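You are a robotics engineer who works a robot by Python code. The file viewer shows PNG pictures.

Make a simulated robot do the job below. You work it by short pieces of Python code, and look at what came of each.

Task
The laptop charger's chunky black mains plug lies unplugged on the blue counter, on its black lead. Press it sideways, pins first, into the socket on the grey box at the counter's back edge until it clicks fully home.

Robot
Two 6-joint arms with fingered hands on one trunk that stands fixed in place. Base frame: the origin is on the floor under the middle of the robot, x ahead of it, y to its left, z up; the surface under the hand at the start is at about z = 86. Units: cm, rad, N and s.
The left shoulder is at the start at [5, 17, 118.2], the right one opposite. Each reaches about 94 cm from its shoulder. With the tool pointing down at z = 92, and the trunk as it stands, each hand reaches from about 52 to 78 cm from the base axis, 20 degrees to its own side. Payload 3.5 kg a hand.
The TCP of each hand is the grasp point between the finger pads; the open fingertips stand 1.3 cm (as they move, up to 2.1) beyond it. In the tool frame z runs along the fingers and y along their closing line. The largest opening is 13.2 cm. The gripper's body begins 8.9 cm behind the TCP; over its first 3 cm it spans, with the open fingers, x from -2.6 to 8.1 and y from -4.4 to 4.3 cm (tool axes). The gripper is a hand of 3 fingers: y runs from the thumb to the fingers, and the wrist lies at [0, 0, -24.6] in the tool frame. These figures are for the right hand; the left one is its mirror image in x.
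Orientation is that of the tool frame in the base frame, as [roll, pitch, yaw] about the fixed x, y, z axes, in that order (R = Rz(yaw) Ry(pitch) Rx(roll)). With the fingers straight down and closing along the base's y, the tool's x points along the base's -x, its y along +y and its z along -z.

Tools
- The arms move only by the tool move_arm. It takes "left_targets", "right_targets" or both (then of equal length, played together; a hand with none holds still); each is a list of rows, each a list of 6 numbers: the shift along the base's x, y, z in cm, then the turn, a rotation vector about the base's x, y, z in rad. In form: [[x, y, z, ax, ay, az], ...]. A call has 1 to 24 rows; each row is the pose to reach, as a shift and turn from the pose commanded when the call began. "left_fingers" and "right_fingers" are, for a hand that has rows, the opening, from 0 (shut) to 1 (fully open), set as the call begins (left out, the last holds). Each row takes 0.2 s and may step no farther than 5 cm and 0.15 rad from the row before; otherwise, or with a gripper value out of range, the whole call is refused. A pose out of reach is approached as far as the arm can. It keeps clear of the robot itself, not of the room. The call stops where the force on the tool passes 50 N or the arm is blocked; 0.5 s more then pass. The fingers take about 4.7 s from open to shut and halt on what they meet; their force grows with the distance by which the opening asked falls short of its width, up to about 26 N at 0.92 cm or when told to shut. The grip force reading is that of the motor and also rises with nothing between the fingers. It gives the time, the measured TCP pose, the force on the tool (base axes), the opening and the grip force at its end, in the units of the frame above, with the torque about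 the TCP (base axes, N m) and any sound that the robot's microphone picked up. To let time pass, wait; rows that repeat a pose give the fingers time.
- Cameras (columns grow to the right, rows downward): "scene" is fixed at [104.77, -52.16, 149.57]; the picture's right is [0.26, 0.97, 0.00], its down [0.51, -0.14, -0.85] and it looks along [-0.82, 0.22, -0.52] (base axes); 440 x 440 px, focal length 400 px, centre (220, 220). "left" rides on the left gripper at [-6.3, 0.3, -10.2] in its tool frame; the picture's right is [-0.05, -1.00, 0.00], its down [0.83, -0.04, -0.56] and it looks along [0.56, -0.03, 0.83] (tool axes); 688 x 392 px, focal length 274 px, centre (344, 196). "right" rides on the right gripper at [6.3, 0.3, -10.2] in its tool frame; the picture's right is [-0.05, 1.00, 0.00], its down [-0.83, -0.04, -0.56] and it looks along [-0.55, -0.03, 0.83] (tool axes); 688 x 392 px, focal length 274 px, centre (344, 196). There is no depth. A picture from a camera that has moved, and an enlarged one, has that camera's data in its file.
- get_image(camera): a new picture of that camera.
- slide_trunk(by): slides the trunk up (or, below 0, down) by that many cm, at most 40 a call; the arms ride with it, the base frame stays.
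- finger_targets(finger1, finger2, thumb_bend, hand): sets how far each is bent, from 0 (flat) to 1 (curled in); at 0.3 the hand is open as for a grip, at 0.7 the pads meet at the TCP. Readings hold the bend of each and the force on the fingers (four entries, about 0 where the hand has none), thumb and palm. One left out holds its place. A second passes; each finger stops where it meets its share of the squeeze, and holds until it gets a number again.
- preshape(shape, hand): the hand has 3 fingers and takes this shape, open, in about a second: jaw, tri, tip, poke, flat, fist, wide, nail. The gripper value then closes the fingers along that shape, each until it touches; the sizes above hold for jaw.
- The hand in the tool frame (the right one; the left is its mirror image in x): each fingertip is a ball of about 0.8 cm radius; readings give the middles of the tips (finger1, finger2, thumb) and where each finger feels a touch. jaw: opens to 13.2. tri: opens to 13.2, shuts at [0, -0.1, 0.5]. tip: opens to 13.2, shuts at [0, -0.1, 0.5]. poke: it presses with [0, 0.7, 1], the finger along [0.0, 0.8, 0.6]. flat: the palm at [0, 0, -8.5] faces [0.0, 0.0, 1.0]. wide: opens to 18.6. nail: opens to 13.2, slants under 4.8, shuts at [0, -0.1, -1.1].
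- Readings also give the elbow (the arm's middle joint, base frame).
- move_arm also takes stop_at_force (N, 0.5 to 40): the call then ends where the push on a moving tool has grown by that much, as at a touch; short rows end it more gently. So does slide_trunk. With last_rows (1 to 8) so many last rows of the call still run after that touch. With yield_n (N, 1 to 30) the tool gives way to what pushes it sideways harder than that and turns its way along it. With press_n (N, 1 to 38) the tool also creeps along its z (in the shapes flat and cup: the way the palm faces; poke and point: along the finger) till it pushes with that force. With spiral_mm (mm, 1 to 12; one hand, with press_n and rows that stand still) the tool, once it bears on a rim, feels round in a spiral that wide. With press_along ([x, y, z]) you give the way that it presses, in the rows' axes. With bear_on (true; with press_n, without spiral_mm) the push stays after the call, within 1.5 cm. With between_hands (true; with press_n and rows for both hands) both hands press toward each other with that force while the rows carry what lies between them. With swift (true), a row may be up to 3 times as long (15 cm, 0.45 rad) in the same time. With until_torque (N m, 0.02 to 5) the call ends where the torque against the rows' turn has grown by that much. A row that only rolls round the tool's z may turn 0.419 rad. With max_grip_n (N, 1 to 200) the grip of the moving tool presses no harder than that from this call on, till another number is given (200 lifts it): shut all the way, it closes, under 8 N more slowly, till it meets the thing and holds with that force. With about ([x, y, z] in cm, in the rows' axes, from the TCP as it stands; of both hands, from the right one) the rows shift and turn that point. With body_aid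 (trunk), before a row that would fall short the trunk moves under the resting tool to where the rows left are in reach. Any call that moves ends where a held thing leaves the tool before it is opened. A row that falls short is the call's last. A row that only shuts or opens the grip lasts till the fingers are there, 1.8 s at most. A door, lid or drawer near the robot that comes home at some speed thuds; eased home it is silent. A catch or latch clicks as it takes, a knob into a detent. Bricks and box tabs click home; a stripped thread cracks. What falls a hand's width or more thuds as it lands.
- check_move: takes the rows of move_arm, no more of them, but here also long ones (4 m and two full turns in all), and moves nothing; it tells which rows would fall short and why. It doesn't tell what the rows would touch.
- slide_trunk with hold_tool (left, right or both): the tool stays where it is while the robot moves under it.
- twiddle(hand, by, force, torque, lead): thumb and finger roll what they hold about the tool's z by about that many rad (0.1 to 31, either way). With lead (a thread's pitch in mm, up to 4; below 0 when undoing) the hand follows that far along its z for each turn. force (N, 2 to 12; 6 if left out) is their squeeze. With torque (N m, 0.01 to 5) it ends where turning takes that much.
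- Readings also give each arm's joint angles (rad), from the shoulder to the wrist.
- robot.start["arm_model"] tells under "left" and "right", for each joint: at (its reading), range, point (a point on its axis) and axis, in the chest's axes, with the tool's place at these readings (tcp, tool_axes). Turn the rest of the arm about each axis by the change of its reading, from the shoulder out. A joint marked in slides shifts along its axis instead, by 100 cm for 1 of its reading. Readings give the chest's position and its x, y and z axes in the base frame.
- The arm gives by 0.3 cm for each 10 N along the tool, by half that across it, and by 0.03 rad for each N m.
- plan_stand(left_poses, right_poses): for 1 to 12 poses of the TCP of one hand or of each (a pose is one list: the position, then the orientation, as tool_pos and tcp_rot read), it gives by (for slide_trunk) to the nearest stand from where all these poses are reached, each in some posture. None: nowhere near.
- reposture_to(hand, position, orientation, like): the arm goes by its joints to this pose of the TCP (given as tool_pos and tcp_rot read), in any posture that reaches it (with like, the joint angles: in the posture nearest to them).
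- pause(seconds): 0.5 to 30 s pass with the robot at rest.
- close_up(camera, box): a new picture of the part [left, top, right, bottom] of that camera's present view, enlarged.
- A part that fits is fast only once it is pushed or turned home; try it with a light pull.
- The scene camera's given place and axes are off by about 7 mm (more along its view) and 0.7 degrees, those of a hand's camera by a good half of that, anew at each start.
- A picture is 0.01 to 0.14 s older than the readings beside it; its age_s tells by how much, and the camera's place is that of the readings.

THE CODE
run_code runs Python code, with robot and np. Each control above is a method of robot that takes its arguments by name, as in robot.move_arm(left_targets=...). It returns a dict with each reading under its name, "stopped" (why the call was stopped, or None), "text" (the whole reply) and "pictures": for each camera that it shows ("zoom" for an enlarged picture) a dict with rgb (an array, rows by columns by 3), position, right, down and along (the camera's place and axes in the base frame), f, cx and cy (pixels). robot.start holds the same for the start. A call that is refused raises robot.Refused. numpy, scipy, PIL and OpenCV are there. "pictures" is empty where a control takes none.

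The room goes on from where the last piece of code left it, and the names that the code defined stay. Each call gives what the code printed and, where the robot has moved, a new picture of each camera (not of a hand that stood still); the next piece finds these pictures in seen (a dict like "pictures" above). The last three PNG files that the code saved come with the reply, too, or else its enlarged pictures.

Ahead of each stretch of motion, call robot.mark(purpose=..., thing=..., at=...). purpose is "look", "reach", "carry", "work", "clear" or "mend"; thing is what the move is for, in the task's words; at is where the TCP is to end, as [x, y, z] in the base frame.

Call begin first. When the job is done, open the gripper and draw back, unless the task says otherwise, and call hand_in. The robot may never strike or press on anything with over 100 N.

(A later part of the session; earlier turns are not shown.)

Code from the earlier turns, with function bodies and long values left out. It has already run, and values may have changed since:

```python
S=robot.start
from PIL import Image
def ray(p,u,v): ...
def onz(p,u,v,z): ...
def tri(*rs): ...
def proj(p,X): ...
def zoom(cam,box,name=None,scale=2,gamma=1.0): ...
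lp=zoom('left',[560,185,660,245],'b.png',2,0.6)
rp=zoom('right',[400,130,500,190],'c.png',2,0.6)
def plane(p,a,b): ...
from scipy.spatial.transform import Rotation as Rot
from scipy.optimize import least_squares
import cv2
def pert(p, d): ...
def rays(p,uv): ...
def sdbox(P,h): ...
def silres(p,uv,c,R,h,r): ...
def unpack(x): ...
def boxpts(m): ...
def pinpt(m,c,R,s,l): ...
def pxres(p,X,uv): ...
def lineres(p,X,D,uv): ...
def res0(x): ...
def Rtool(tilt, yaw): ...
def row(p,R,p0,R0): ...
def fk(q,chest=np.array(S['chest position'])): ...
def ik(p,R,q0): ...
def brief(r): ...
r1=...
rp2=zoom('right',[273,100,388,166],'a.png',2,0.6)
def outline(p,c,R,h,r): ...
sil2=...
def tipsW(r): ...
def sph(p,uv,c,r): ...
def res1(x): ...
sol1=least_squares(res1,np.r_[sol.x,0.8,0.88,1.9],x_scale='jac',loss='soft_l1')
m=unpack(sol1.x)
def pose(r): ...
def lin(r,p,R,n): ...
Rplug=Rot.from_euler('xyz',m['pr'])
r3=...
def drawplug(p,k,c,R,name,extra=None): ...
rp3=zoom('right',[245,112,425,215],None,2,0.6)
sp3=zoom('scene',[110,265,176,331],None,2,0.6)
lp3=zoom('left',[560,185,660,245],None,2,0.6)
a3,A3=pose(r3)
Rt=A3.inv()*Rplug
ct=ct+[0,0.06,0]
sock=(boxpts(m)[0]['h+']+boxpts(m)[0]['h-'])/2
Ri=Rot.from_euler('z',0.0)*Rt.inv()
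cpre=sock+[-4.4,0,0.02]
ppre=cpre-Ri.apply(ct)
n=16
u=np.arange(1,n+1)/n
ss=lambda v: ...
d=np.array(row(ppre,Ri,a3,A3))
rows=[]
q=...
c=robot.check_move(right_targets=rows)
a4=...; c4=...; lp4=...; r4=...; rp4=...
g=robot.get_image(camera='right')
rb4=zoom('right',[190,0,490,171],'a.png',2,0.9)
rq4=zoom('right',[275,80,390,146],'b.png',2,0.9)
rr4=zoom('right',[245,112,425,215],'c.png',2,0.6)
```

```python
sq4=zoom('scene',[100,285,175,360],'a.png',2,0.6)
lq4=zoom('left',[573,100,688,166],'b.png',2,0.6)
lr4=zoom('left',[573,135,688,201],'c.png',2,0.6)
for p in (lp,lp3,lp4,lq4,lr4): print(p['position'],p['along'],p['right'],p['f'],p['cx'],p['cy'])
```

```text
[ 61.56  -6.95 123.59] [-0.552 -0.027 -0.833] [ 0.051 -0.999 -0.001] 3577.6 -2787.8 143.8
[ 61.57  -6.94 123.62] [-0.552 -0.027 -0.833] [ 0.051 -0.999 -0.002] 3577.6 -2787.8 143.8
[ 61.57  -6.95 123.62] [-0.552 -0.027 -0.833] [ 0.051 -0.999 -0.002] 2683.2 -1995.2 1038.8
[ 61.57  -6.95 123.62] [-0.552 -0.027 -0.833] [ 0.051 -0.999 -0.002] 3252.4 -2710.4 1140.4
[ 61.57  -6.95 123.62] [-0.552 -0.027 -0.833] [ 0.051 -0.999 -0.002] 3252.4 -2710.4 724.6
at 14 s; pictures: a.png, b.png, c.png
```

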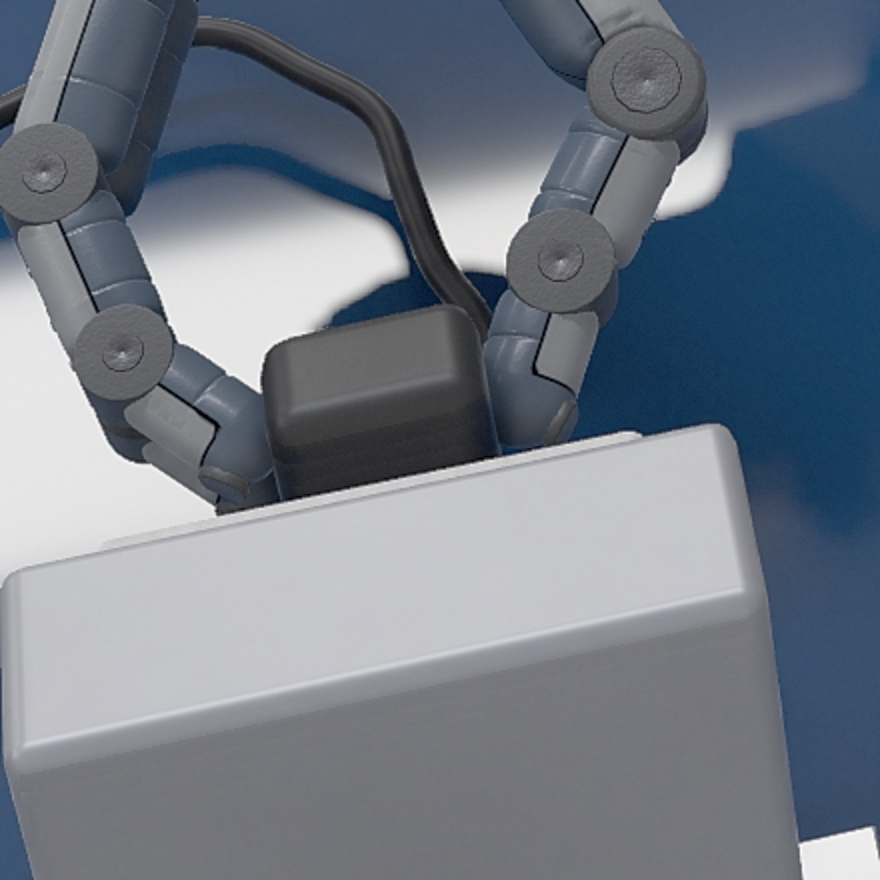

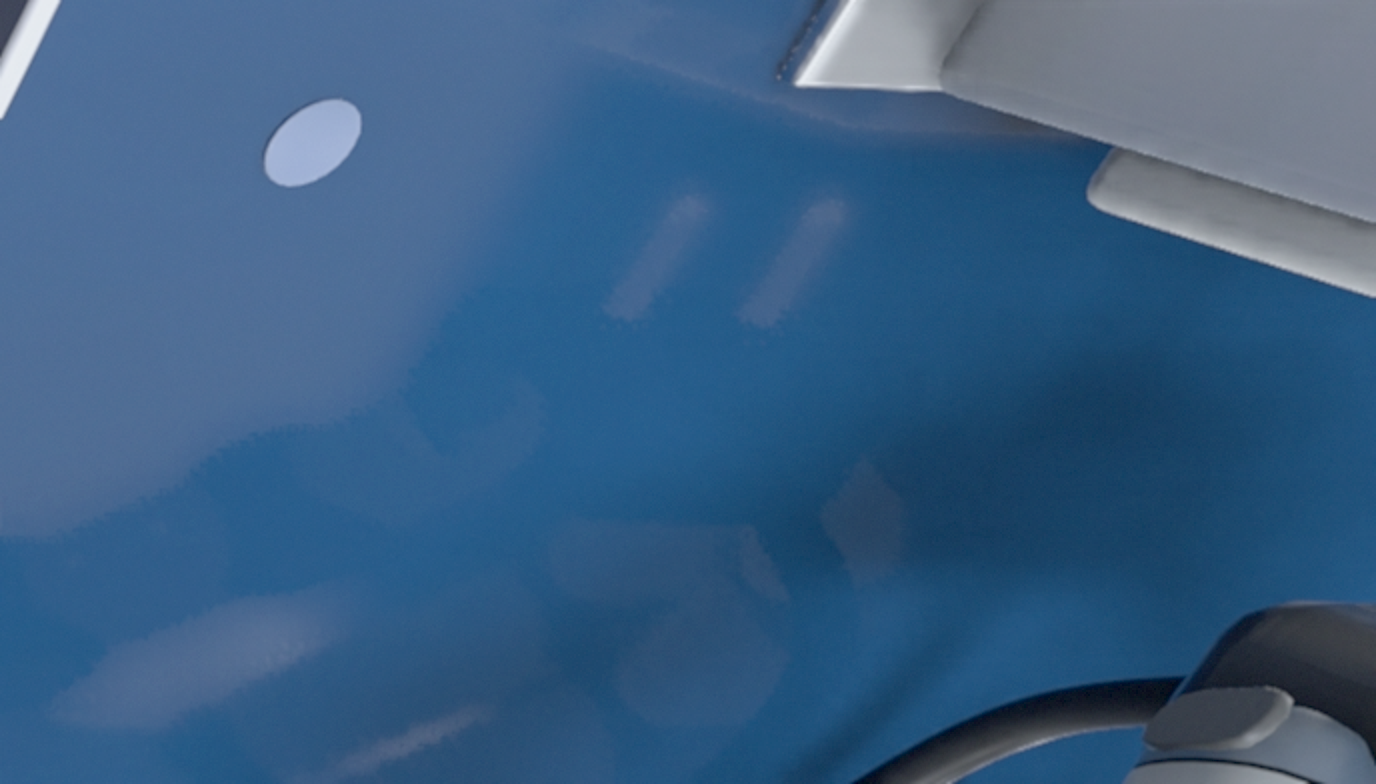

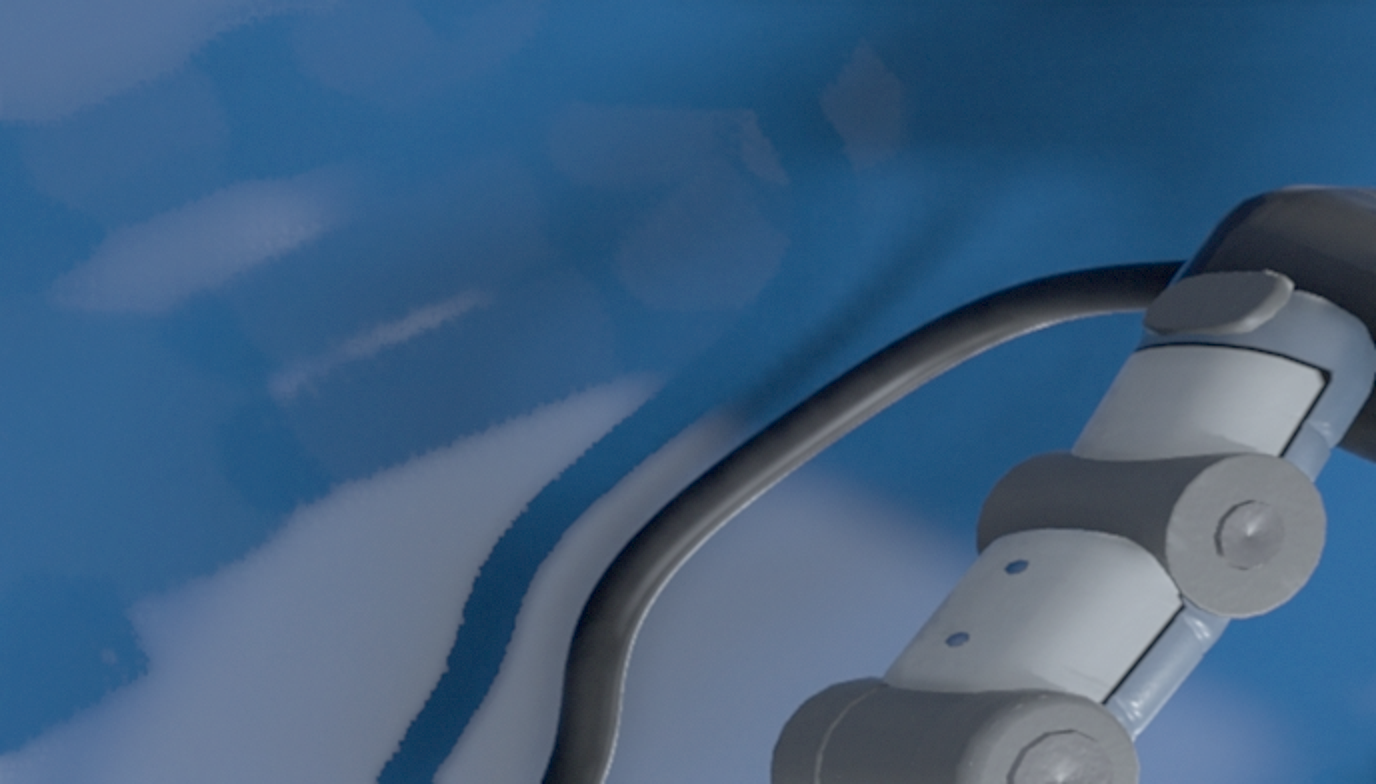

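```python
sil4=[(353,205),(370,165),(393,143),(445,127),(600,119),(750,111),(885,105),(938,114),(963,138),(985,175),(998,240),(1010,320),(1016,380),(1010,460),(998,535),(935,717),(895,729),(800,736),(620,744),(525,748),(480,740),(440,712),(420,655),(342,420),(343,330),(348,260)]
sil3=[(353,205),(393,141),(445,125),(600,117),(750,109),(885,102),(938,112),(985,173),(1010,320),(1016,380),(1010,460),(895,729),(800,735),(620,743),(525,747),(480,739),(440,711),(342,420),(343,330)]
sil4s=[(261,385),(265,357),(280,342),(330,329),(400,313),(445,305),(465,311),(478,335),(487,390),(495,440),(266,430),(277,485)]
sil4l=[(1185,673),(1215,640),(1245,614),(1290,602),(1360,604)]
face4=[(175,100),(183,68),(202,53),(400,42),(700,24),(1000,6),(1065,3),(1088,16),(1096,50),(1068,190),(1030,375),(1000,500),(972,615),(190,150),(250,300),(320,470),(393,655),(415,671),(450,670)]
box4=[(30,3),(110,180),(210,392),(270,520),(338,662),(1215,3),(1168,160),(1115,340),(1080,465),(1033,620)]
pts4=[('h+',rq4,(505,211)),('h-',rq4,(922,187)),('pf+',rb4,(247,683)),('pf-',rb4,(1125,636)),('s-',rr4,(1357,25)),('s+',rr4,(68,98)),('pb-',rb4,(1083,463))]
def res2(x):
    m=unpack(x);r=list(res0(x[:46]))
    R=Rot.from_euler('xyz',m['pr']).as_matrix()
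    ptip=x[46];c4=x[47:50];R4=Rot.from_euler('xyz',x[50:53]).as_matrix();d2=x[53:59];d4=x[59:65];hz=x[65]
    sg=np.array([.08,.08,.08,.002,.002,.002]);r+=list(d2/sg)+list(d4/sg)
    q=pert(rp2,m['cr']+d2)
    r+=list(silres(q,sil2,m['pc'],R,m['ph'],m['prad'])/0.025)
    for s_,uv in((1,(555,84)),(-1,(855,70))): r+=list(pxres(q,pinpt(m,m['pc'],R,s_,ptip)+0.05*R[:,2],uv)/0.03)
    d=m['cr']+d4
    r+=list(silres(pert(rr4,d),sil4,c4,R4,m['ph'],m['prad'])/0.02)
    for s_,uv in((1,(475,518)),(-1,(920,495))): r+=list(pxres(pert(rq4,d),pinpt(m,c4,R4,s_,ptip)+0.05*R4[:,2],uv)/0.015)
    r+=list(silres(pert(sq4,m['cs']),sil4s,c4,R4,m['ph'],m['prad'])/0.04)
    r+=list(silres(pert(lq4,m['cl']),sil4l,c4,R4,m['ph'],m['prad'])/0.05)
    W,Rb=boxpts(m)
    for n,p,uv in pts4: r+=list(pxres(pert(p,d),W[n]+([0,0,hz] if n[0]=='h' else 0),uv)/(0.015 if n[0]=='h' else 0.04))
    r.append(hz/0.05)
    q=pert(rb4,d)
    r+=list(silres(q,box4,m['bc']+[0,0,m['bh'][2]-0.2],Rb,m['bh'],m['brad'])/0.04)
    r+=list(silres(q,face4,m['bc']+Rb@np.array([-m['bh'][0]-m['ft']/2,0,m['fz']]),Rb,np.array([m['ft']/2,m['fh'],m['fh']]),m['frad'])/0.03)
    return np.array(r)
sol2=least_squares(res2,np.r_[sol1.x[:46],1.85,c4,0,0,0,np.zeros(13)],x_scale='jac',loss='soft_l1')
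X=sol2.x;m=unpack(X);cov=np.linalg.inv(sol2.jac.T@sol2.jac);sdv=np.sqrt(np.diag(cov));sd=unpack(sdv)
for k in m: print(k,np.round(m[k],3),np.round(sd[k],3))
print(X[46:],sdv[46:],np.sqrt(np.mean(sol2.fun**2)),np.abs(sol2.fun).max())
def gap(x):
    m=unpack(x);W,_=boxpts(m);R=Rot.from_euler('xyz',x[50:53]).as_matrix()
    return np.r_[W['h+']+[0,0,x[65]]-pinpt(m,x[47:50],R,1,x[46]),W['h-']+[0,0,x[65]]-pinpt(m,x[47:50],R,-1,x[46])]
J=np.array([(gap(X+1e-5*e)-gap(X))/1e-5 for e in np.eye(len(X))]).T
print('gap',gap(X),np.sqrt(np.diag(J@cov@J.T)));print(boxpts(m)[0])
```

```text
cs [ 0.155 -0.113 -0.748 -0.015 -0.003  0.013] [0.229 0.245 0.274 0.003 0.002 0.003]
cl [ 0.138  0.031 -0.536  0.     0.003  0.005] [0.199 0.189 0.25  0.003 0.004 0.004]
cr [ 0.445 -0.038  0.004 -0.007  0.008  0.   ] [0.073 0.089 0.131 0.002 0.002 0.002]
pc [ 34.678 -52.594  88.271] [0.063 0.051 0.142]
pr [ 0.001  0.841 -0.07 ] [0.009 0.007 0.008]
ph [1.177 1.773 1.97 ] [0.011 0.009 0.015]
prad 0.585 0.022
poff -0.026 0.031
plen 1.576 0.024
bc [ 55.189 -54.998  86.212] [0.098 0.063 0.142]
byaw 0.002 0.003
plx 1.9 0.018
ply 6.931 0.023
sy 6.287 0.025
sz 0.379 0.035
bh [1.975 5.474 5.169] [0.037 0.028 0.031]
brad 0.404 0.097
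ft 0.878 0.044
fh 4.199 0.029
fz 5.246 0.033
frad 0.363 0.068
[  1.764  47.578 -54.93   91.476   0.013   0.015   0.011  -0.014  -0.011
  -0.011   0.      0.     -0.      0.022   0.022   0.011  -0.001  -0.001
  -0.     -0.005] [0.038 0.088 0.058 0.135 0.006 0.009 0.004 0.064 0.074 0.065 0.002 0.002
 0.002 0.064 0.079 0.065 0.002 0.002 0.002 0.024] 0.5281065298229464 2.2254918767622316
gap [ 1.826 -0.107  0.036  1.809 -0.107  0.06 ] [0.045 0.013 0.048 0.045 0.013 0.048]
{'pf+': array([ 53.272, -48.071,  86.212]), 'pb+': array([ 57.073, -48.062,  86.212]), 'pf-': array([ 53.305, -61.934,  86.212]), 'pb-': array([ 57.105, -61.925,  86.212]), 's+': array([ 55.174, -48.711,  86.591]), 's-': array([ 55.203, -61.285,  86.591]), 'h+': array([ 52.333, -54.055,  91.458]), 'h-': array([ 52.338, -55.955,  91.458])}
at 14 s; pictures: none, as the robot has not moved
```

```python
rv=np.array([-0.010,-0.008,-0.008]);off=np.array([3.9,-0.2,-0.35])
corr=np.array([0,-0.107,0.05])-np.cross(rv,off);print(corr)
rows=[]
for x,k in zip([0.25,0.6,1.0,1.35,1.65,1.9,2.1,2.3],[.3,.7,1,1,1,1,1,1]):
    rows.append(np.r_[np.array([x,0,0])+corr*k,rv*k].tolist())
robot.mark(purpose='work',thing='mains plug into the socket',at=(a4+corr+[3.6,0,0]).tolist())
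r5=robot.move_arm(right_targets=rows,stop_at_force=5);brief(r5);print([l for l in r5['text'].split('\n') if not l.startswith(('left_','right_'))])
rq5=zoom('right',[275,80,390,146],'a.png',2,0.9)
rr5=zoom('right',[245,112,425,215],'b.png',2,0.6)
print(np.array(rq5['position'])-rq4['position'])
```

```text
[-0.001 -0.072  0.017]
stopped None
t 15.6
right_tool_pos [49.12, -54.73, 91.75]
right_tcp_rot [3.114, -1.082, 0.016]
right_contact_force [-0.4, -0.1, -0.8]
right_ft_torque [0.01, -0.03, -0.04]
right_gripper_width 3.18
right_grip_force 25.5
right_finger forces [12.0, 12.3, 0.0, 0.0, 24.5, 0.0]
right_fingertips [[1.19, 2.57, 0.49], [-1.2, 2.4, 0.53], [-0.01, -2.15, 0.39]]
right_joint angles [1.031, 1.241, 0.0, 0.04, 1.199, -0.937, -0.08]
chest position [0.15, -0.13, 118.08]
['t: 15.6', "right joints allow a turn about the tool's z of: [2.967, -2.793]", 'trunk travel left (down, up): [-66.7, 4.3]', 'chest position: [0.15, -0.13, 118.08]', 'chest axes: [[1.0, 0.0, 0.0], [0.0, 1.0, 0.0008], [0.0, -0.0008, 1.0]]']
[2.24 0.04 0.04]
at 16 s; pictures: scene, right, a.png, b.png
```

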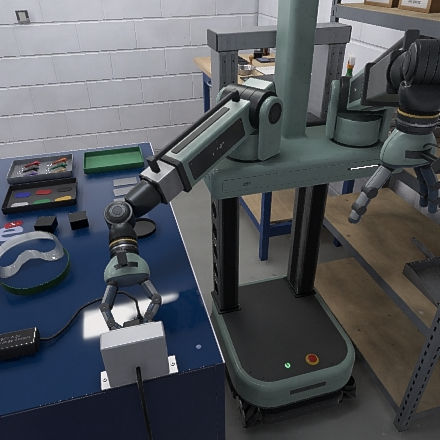

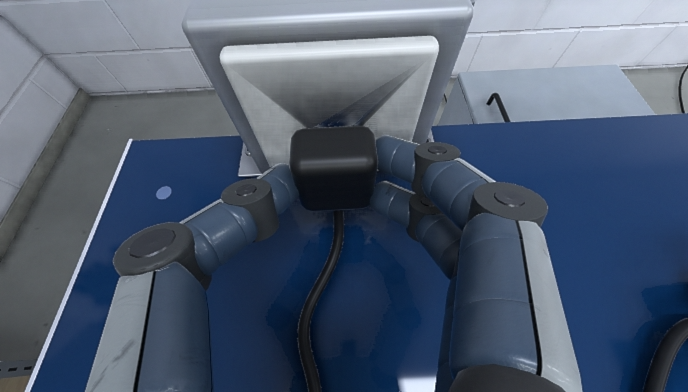

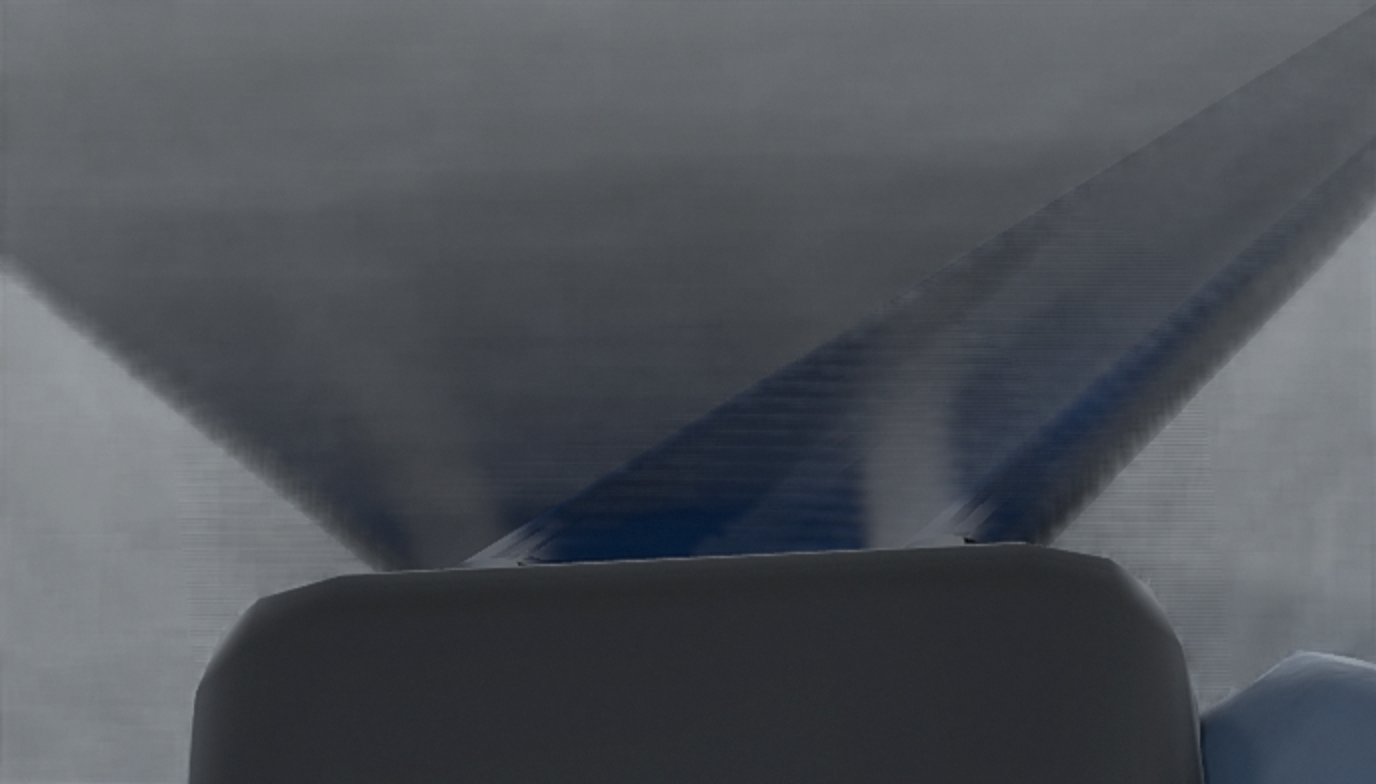

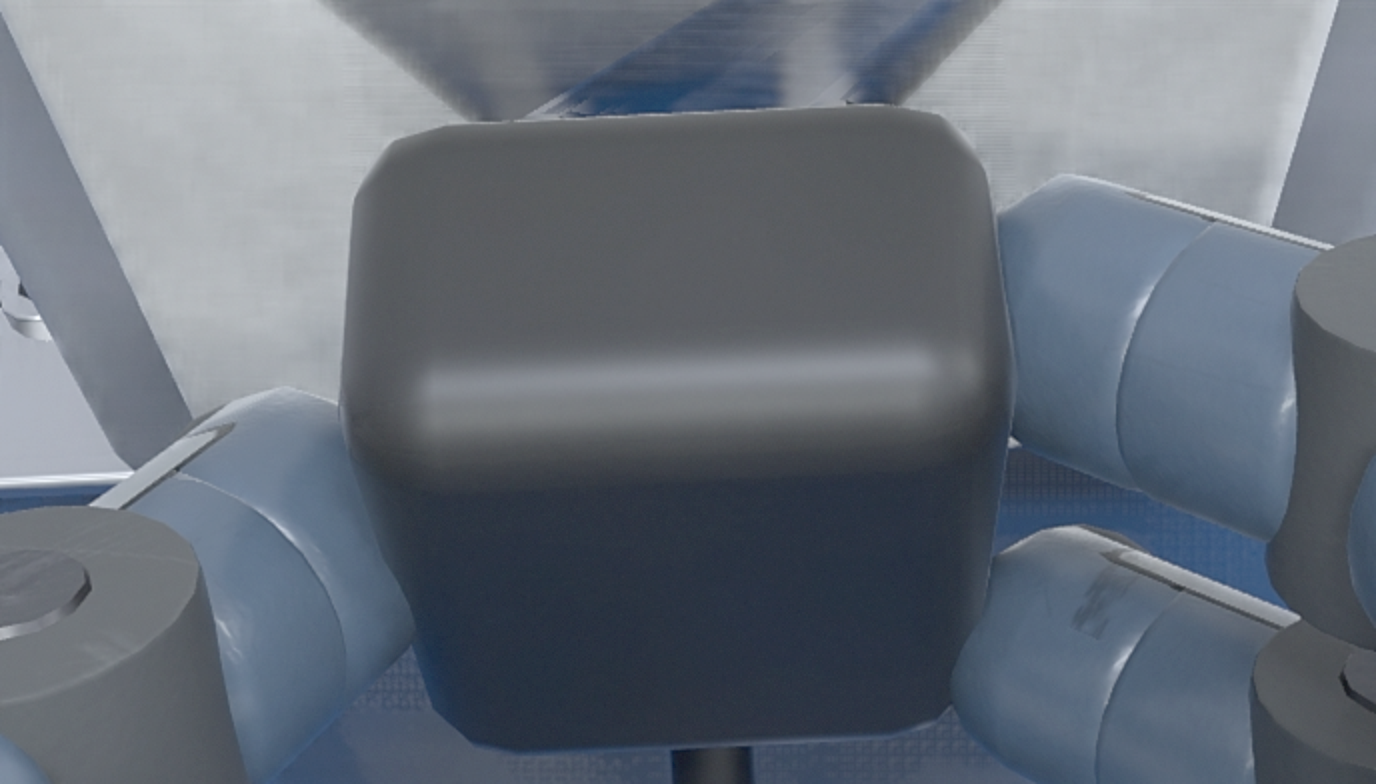

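```python
def extra(r): print([l for l in r['text'].split('\n') if not l.startswith(('left_','right_','chest','trunk'))], r.get('right_mean force'), r.get('right_touch'))
xs=np.r_[np.arange(0.2,1.21,0.2),np.arange(1.32,2.2,0.11)]
r6=robot.move_arm(right_targets=[[float(x),0,0,0,0,0] for x in xs],stop_at_force=26);brief(r6);extra(r6)
rr6=zoom('right',[245,112,425,215],'b.png',2,0.6)
lq6=zoom('left',[573,100,688,166],'c.png',2,0.6)
print(np.array(rr6['position'])-rq4['position'])
```

```text
stopped None
t 19.1
right_tool_pos [50.59, -54.93, 91.71]
right_tcp_rot [3.11, -1.082, 0.013]
right_contact_force [-19.4, 0.5, -5.3]
right_ft_torque [0.04, 0.05, -0.02]
right_gripper_width 3.3
right_grip_force 25.4
right_finger forces [15.1, 14.1, 0.0, 0.0, 28.8, 0.0]
right_fingertips [[1.22, 2.48, 0.4], [-1.22, 2.48, 0.39], [-0.01, -2.15, 0.39]]
right_joint angles [1.0, 1.246, 0.0, 0.047, 1.197, -0.906, -0.061]
chest position [-0.21, -0.1, 118.15]
['t: 19.1', "right joints allow a turn about the tool's z of: [2.967, -2.967]", 'heard: snap'] None [[1.26, 1.99, 0.44], [-1.08, 1.88, 0.35], [-0.01, -1.68, 0.3]]
[ 3.56  0.01 -0.08]
at 19 s; pictures: scene, right, b.png, c.png
```

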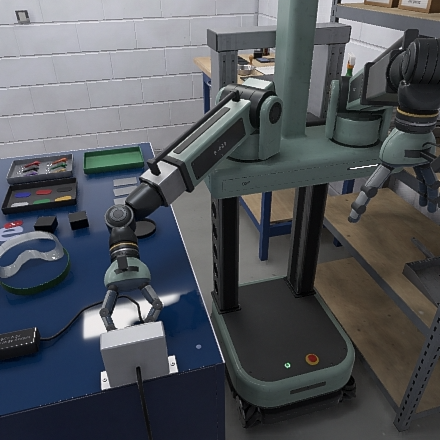

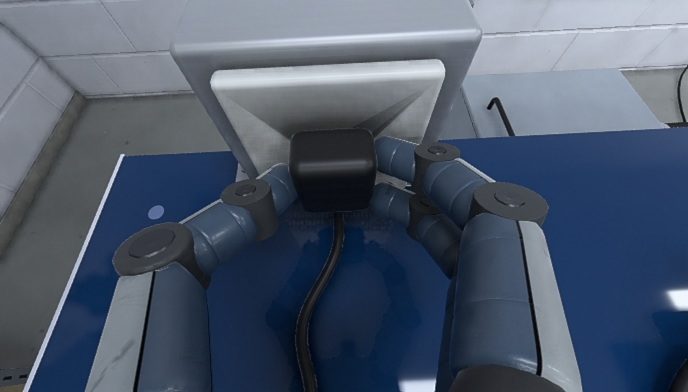

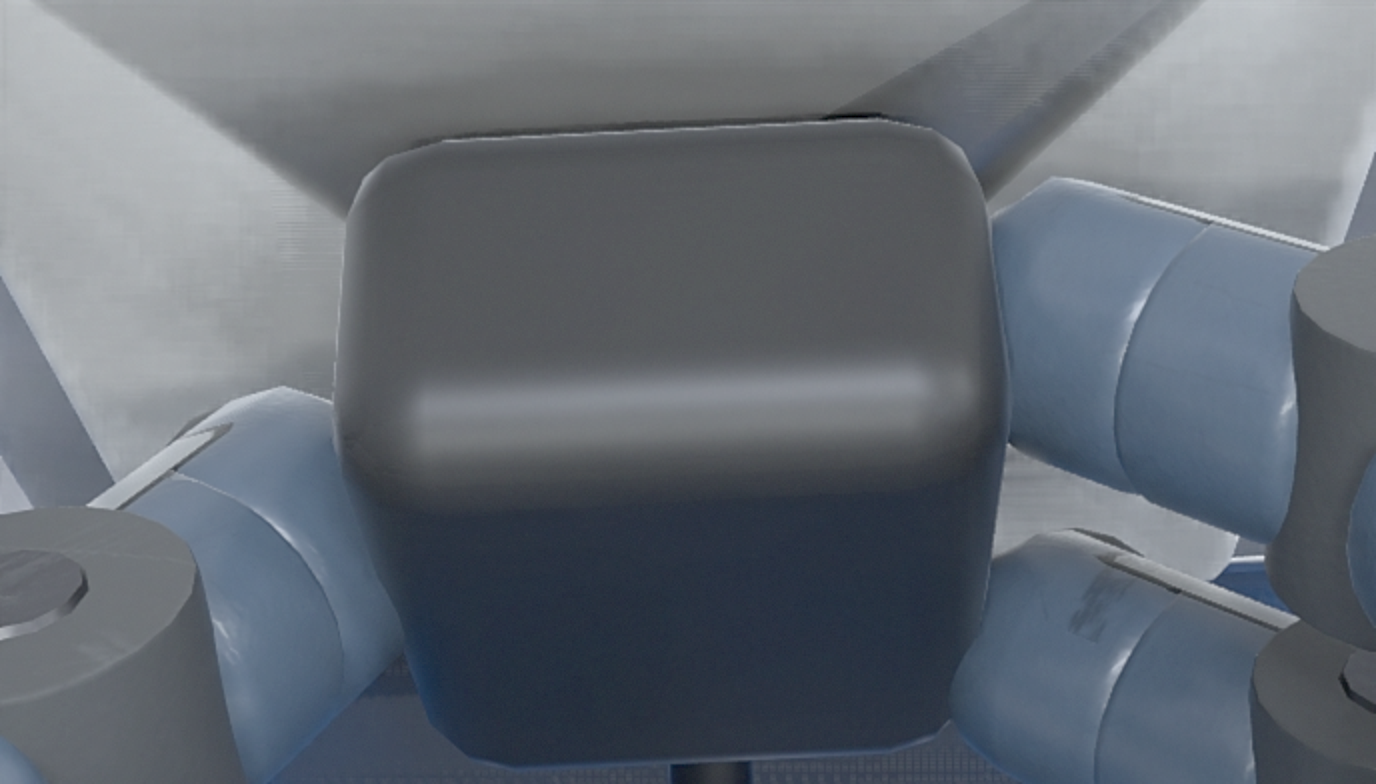

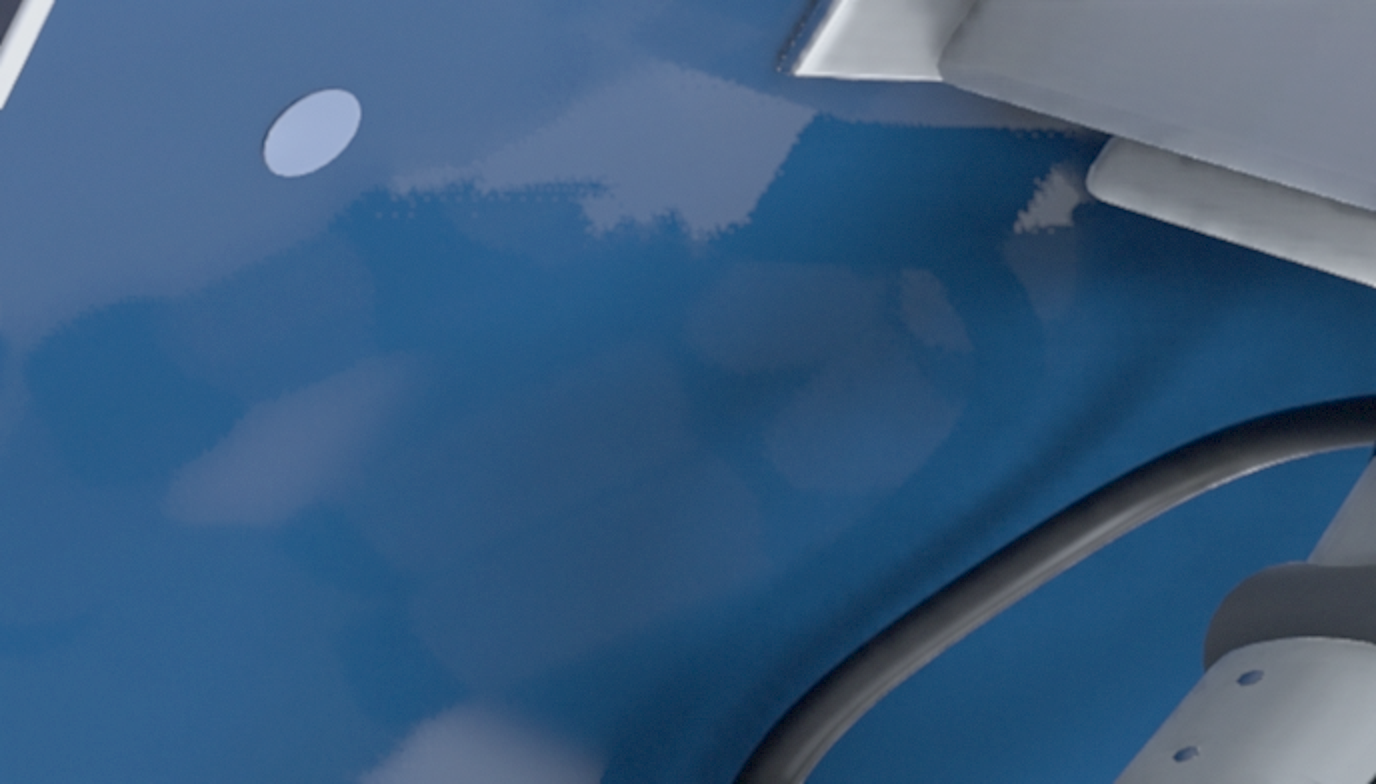

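```python
a6,A6=pose(r6)
robot.mark(purpose='work',thing='mains plug (light pull to check it holds)',at=(a6-[0.1,0,0]).tolist())
xs=[-0.2,-0.45,-0.7,-0.88,-1.0,-1.1,-1.1]
r7=robot.move_arm(right_targets=[[float(x),0,0,0,0,0] for x in xs]);brief(r7);extra(r7)
rr7=zoom('right',[245,112,425,215],'b.png',2,0.6)
rb7=zoom('right',[175,45,485,222],'a.png',2,0.8)
print(np.array(rr7['position'])-rq4['position'])
```

```text
stopped None
t 20.6
right_tool_pos [50.53, -54.77, 91.65]
right_tcp_rot [3.11, -1.087, 0.017]
right_contact_force [1.4, -1.0, -3.8]
right_ft_torque [0.0, 0.04, -0.04]
right_gripper_width 3.29
right_grip_force 26.3
right_finger forces [13.0, 13.4, 0.0, 0.1, 25.3, 0.1]
right_fingertips [[1.19, 2.39, 0.51], [-1.22, 2.48, 0.39], [-0.01, -2.15, 0.39]]
right_joint angles [1.007, 1.244, 0.0, 0.047, 1.204, -0.913, -0.07]
chest position [0.0, -0.14, 118.18]
['t: 20.6', "right joints allow a turn about the tool's z of: [2.967, -2.793]"] None [[1.22, 1.89, 0.4], [-1.13, 1.93, 0.4], [0.04, -1.73, 0.33]]
[3.42 0.03 0.01]
at 21 s; pictures: scene, b.png, a.png
```

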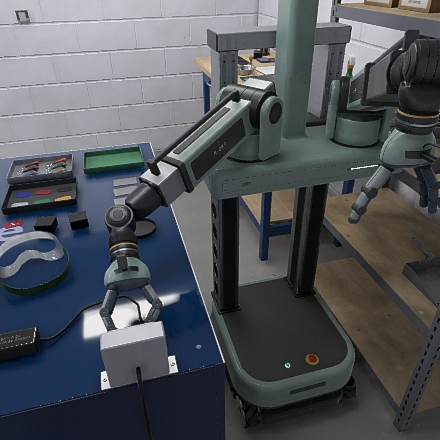

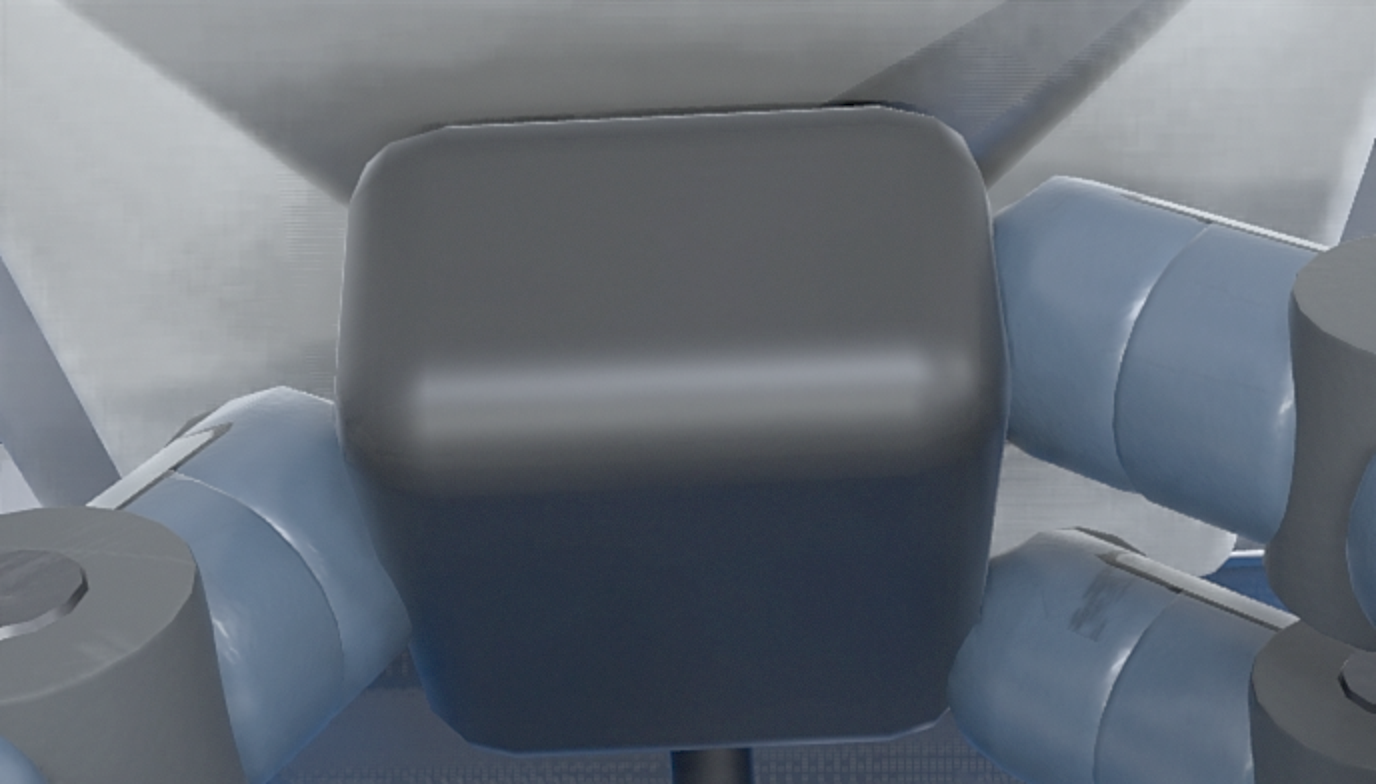

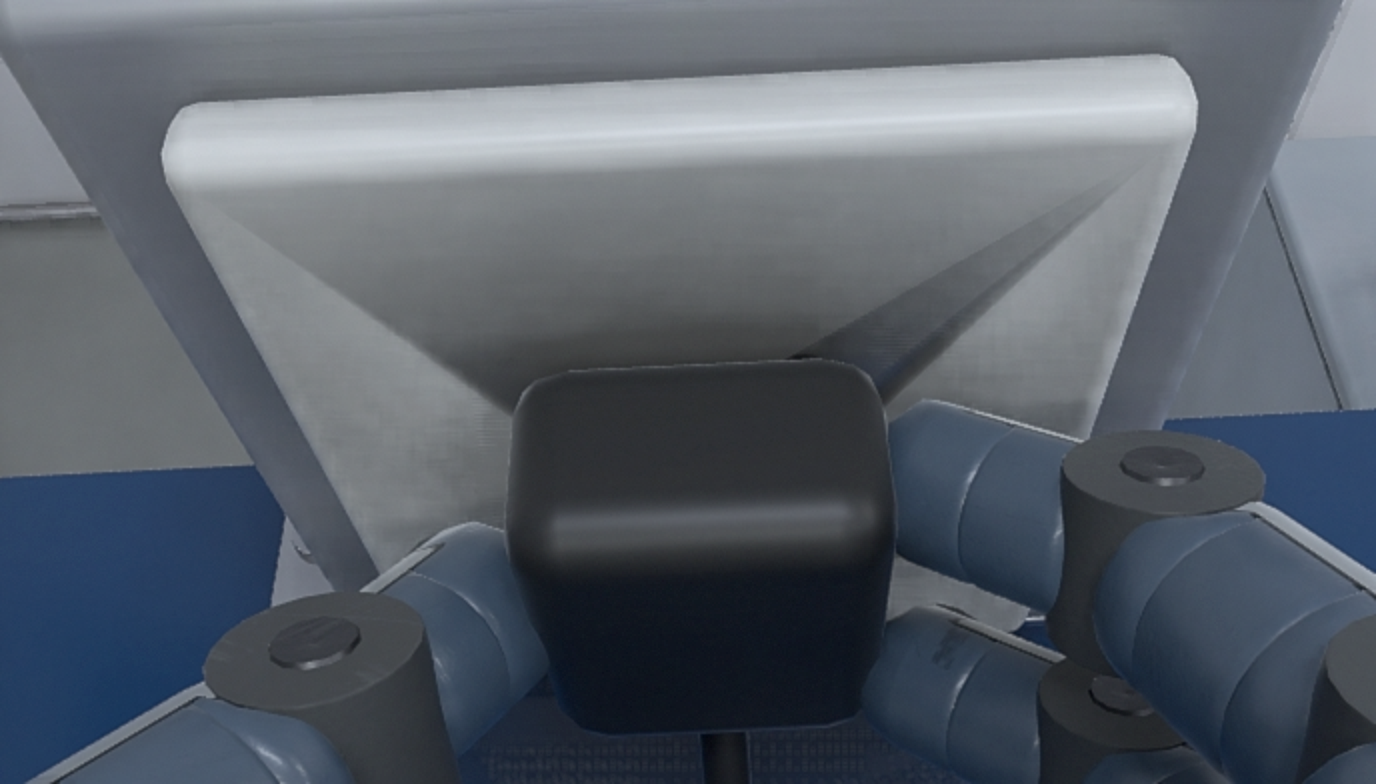

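```python
sil7=[(350,203),(366,163),(392,142),(445,126),(600,118),(750,110),(880,105),(932,115),(958,138),(980,175),(993,240),(1004,320),(1009,380),(1004,460),(993,540),(930,724),(890,734),(800,740),(620,748),(520,752),(475,743),(436,714),(416,655),(338,420),(338,330),(344,260)]
face7=[(162,155),(174,118),(195,102),(400,93),(700,77),(1000,62),(1155,54),(1184,68),(1197,110),(1160,225),(1125,330),(1095,420),(185,215),(260,355),(330,485),(370,560)]
box7=[(3,58),(100,218),(180,347),(255,467),(325,580),(1343,3),(1288,137),(1230,275),(1170,415)]
W,Rb=boxpts(m)
def f7(y):
    d=m['cr']+y[:6];r=list(y[:6]/np.array([.1,.1,.1,.003,.003,.003]))
    q=pert(rb7,d)
    r+=list(silres(q,box7,m['bc']+[0,0,m['bh'][2]-0.2],Rb,m['bh'],m['brad'])/0.04)
    r+=list(silres(q,face7,m['bc']+Rb@np.array([-m['bh'][0]-m['ft']/2,0,m['fz']]),Rb,np.array([m['ft']/2,m['fh'],m['fh']]),m['frad'])/0.03)
    r+=list(silres(pert(rr7,d),sil7,y[6:9],Rot.from_euler('xyz',y[9:]).as_matrix(),m['ph'],m['prad'])/0.02)
    return np.array(r)
s7=least_squares(f7,np.r_[np.zeros(6),51.1,-55,91.45,0,0,0],x_scale='jac')
print(s7.x,'face gap',(W['h+']+W['h-'])/2-s7.x[6:9]-[m['ph'][0],0,0])
r8=robot.move_arm(right_targets=[[-0.09,0,-0.03,0,0,0],[-0.17,0,-0.06,0,0,0]]);brief(r8);extra(r8)
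rr8=zoom('right',[245,112,425,215],'b.png',2,0.6)
print(np.array(rr8['position'])-rq4['position'])
```

```text
[  0.007   0.045   0.068   0.      0.     -0.     51.115 -54.99   91.501
  -0.      0.019   0.003] face gap [ 0.044 -0.015 -0.044]
stopped None
t 21.2
right_tool_pos [50.5, -54.76, 91.63]
right_tcp_rot [3.11, -1.087, 0.017]
right_contact_force [4.8, -3.1, -1.4]
right_ft_torque [0.01, -0.03, -0.05]
right_gripper_width 3.26
right_grip_force 26.2
right_finger forces [13.1, 13.3, 0.0, 0.1, 23.6, 0.0]
right_fingertips [[1.22, 2.43, 0.48], [-1.22, 2.48, 0.39], [-0.01, -2.15, 0.39]]
right_joint angles [1.007, 1.243, 0.0, 0.045, 1.208, -0.913, -0.073]
chest position [0.02, -0.14, 118.18]
['t: 21.2', "right joints allow a turn about the tool's z of: [2.967, -2.793]"] None [[1.16, 2.03, 0.5], [-1.08, 1.84, 0.43], [-0.05, -1.69, 0.25]]
[ 3.38  0.06 -0.03]
at 21 s; pictures: scene, b.png
```

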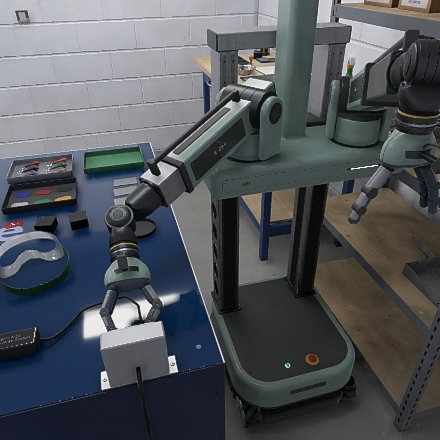

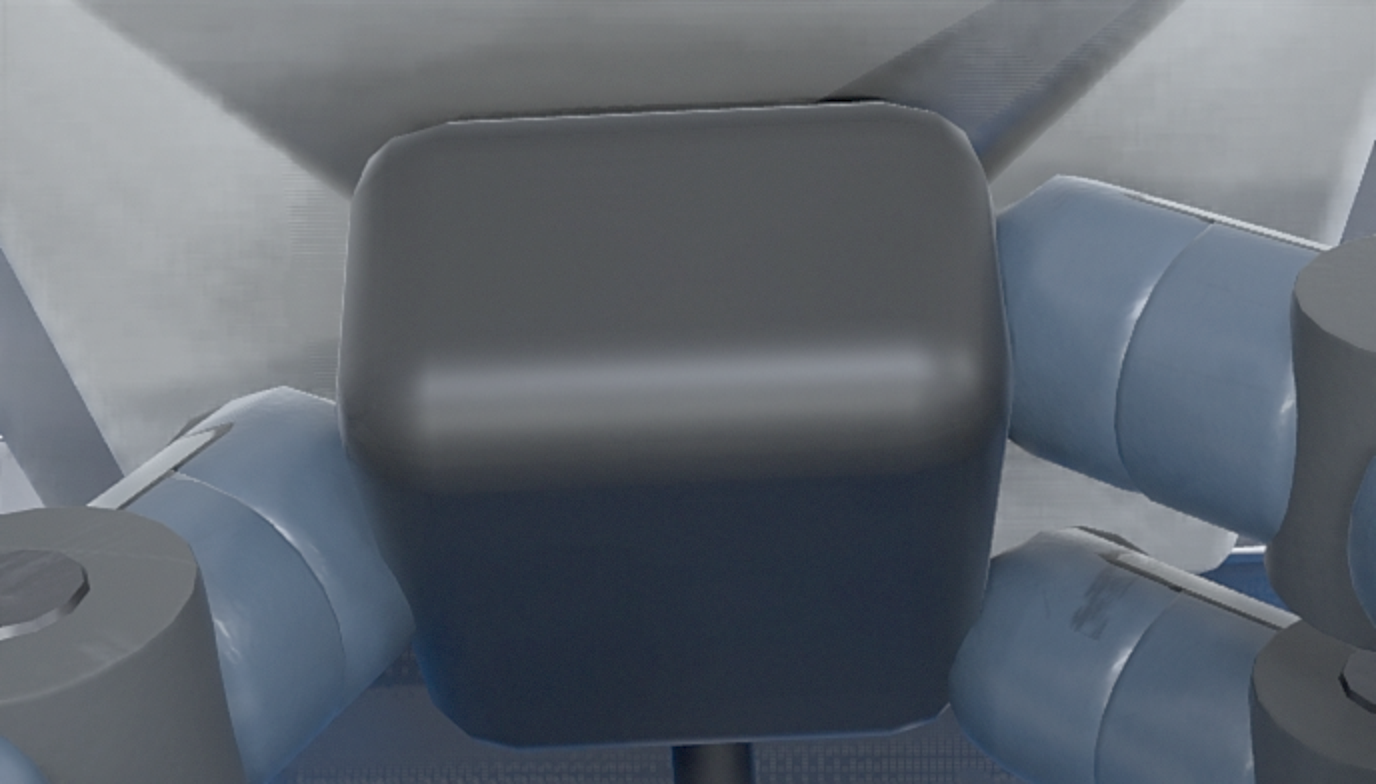

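```python
a8,A8=pose(r8)
u=np.arange(1,11)/10
back=[[-6*ss(k/0.8),0,11*ss(k)**1.3,0,0.3*ss((k-0.2)/0.8),0] for k in u];back=[[float(v) for v in r] for r in back]
c=robot.check_move(right_targets=back);print(c['text'])
robot.mark(purpose='clear',thing='mains plug',at=(a8+[-6,0,11]).tolist())
r9=robot.move_arm(right_targets=[[0.1,0,0,0,0,0],[0.18,0,0,0,0,0],[0.18,0,0,0,0,0],[0.18,0,0,0,0,0]],right_fingers=0.55);brief(r9);extra(r9)
if r9['right_gripper_width']>4.8 and 'fall short' not in c['text']:
    r10=robot.move_arm(right_targets=back,right_fingers=0.8);brief(r10);extra(r10)
    uv=proj(pert(r10['pictures']['right'],m['cr']),[51.5,-55,91.5]) if r10['pictures'] else np.array([344,250]);print(uv)
    x0_,y0_=int(uv[0]-130),int(min(max(uv[1]-74,0),392-148))
    rz=zoom('right',[x0_,y0_,x0_+260,y0_+148],None,2,0.7)
    drawplug(rz,'cr',(W['h+']+W['h-'])/2-[m['ph'][0],0,0],np.eye(3),'a.png')
```

```text
every row is in reach
right fingertips at the last pose, as now bent (base frame): [[45.3, -57.3, 103.2], [43.6, -57.2, 101.6], [44.4, -52.6, 102.4]]
stopped None
t 24.1
right_tool_pos [50.29, -54.69, 91.73]
right_tcp_rot [3.108, -1.089, 0.019]
right_contact_force [-0.5, 0.9, -0.2]
right_ft_torque [0.0, -0.02, 0.0]
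right_gripper_width 7.23
right_grip_force 0.1
right_finger forces [0.0, 0.0, 0.1, 0.0, 0.0, 0.0]
right_fingertips [[1.21, 4.38, 0.46], [-1.19, 4.42, 0.49], [0.01, -4.42, 0.38]]
right_joint angles [1.009, 1.243, 0.0, 0.045, 1.206, -0.916, -0.073]
chest position [-0.04, -0.1, 118.18]
['t: 24.1', "right joints allow a turn about the tool's z of: [2.967, -2.793]"] [-0.08, -0.32, 0.1] None
stopped None
t 26.5
right_tool_pos [44.22, -54.86, 102.67]
right_tcp_rot [3.114, -0.783, 0.008]
right_contact_force [0.0, 1.0, 0.4]
right_ft_torque [0.03, -0.01, 0.0]
right_gripper_width 10.46
right_grip_force 0.1
right_finger forces [0.0, 0.1, 0.0, 0.1, 0.0, 0.0]
right_fingertips [[1.23, 5.96, 0.53], [-1.27, 6.14, 0.47], [0.01, -6.23, 0.44]]
right_joint angles [1.038, 1.618, 0.0, 0.01, 0.688, -1.22, 0.426]
chest position [-0.04, -0.1, 118.18]
['t: 26.5', "right joints allow a turn about the tool's z of: [2.443, -3.316]"] None None
[344 250]
at 26 s; pictures: scene, right, a.png
```

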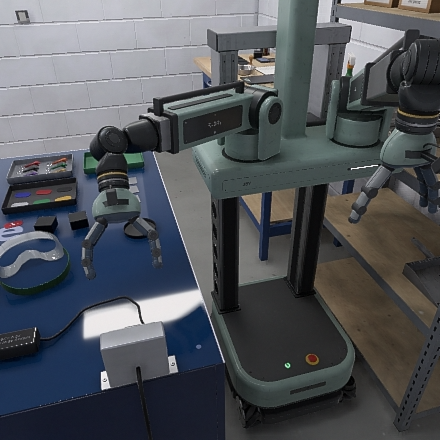

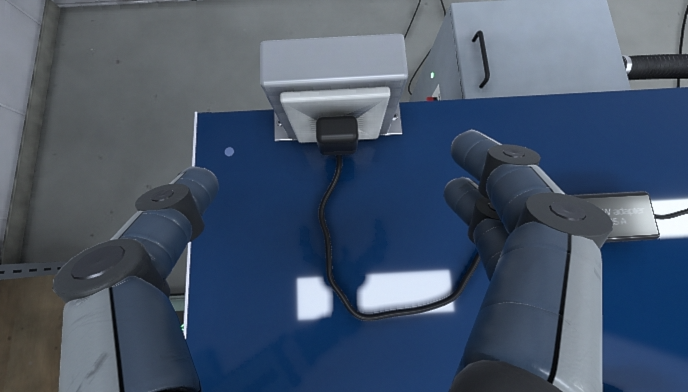

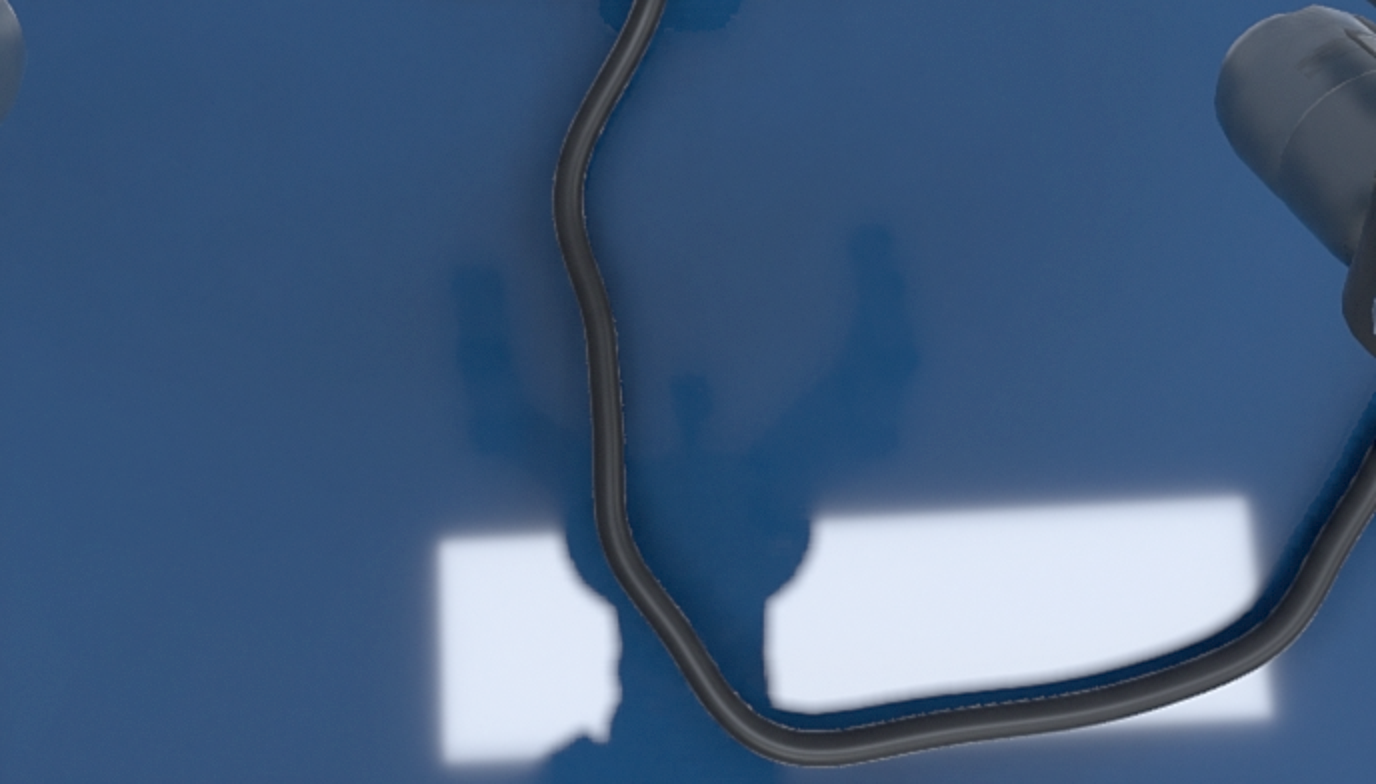

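```python
rz=zoom('right',[265,80,410,163],None,2,0.7)
q=pert(rz,m['cr'])
cv2.polylines(rz['rgb'],[outline(q,m['bc']+Rb@np.array([-m['bh'][0]-m['ft']/2,0,m['fz']]),Rb,np.array([m['ft']/2,m['fh'],m['fh']]),m['frad']).astype(np.int32)],True,(0,0,255),1)
drawplug(rz,'cr',(W['h+']+W['h-'])/2-[m['ph'][0],0,0],np.eye(3),'a.png')
```

```text
at 26 s; pictures: a.png
```

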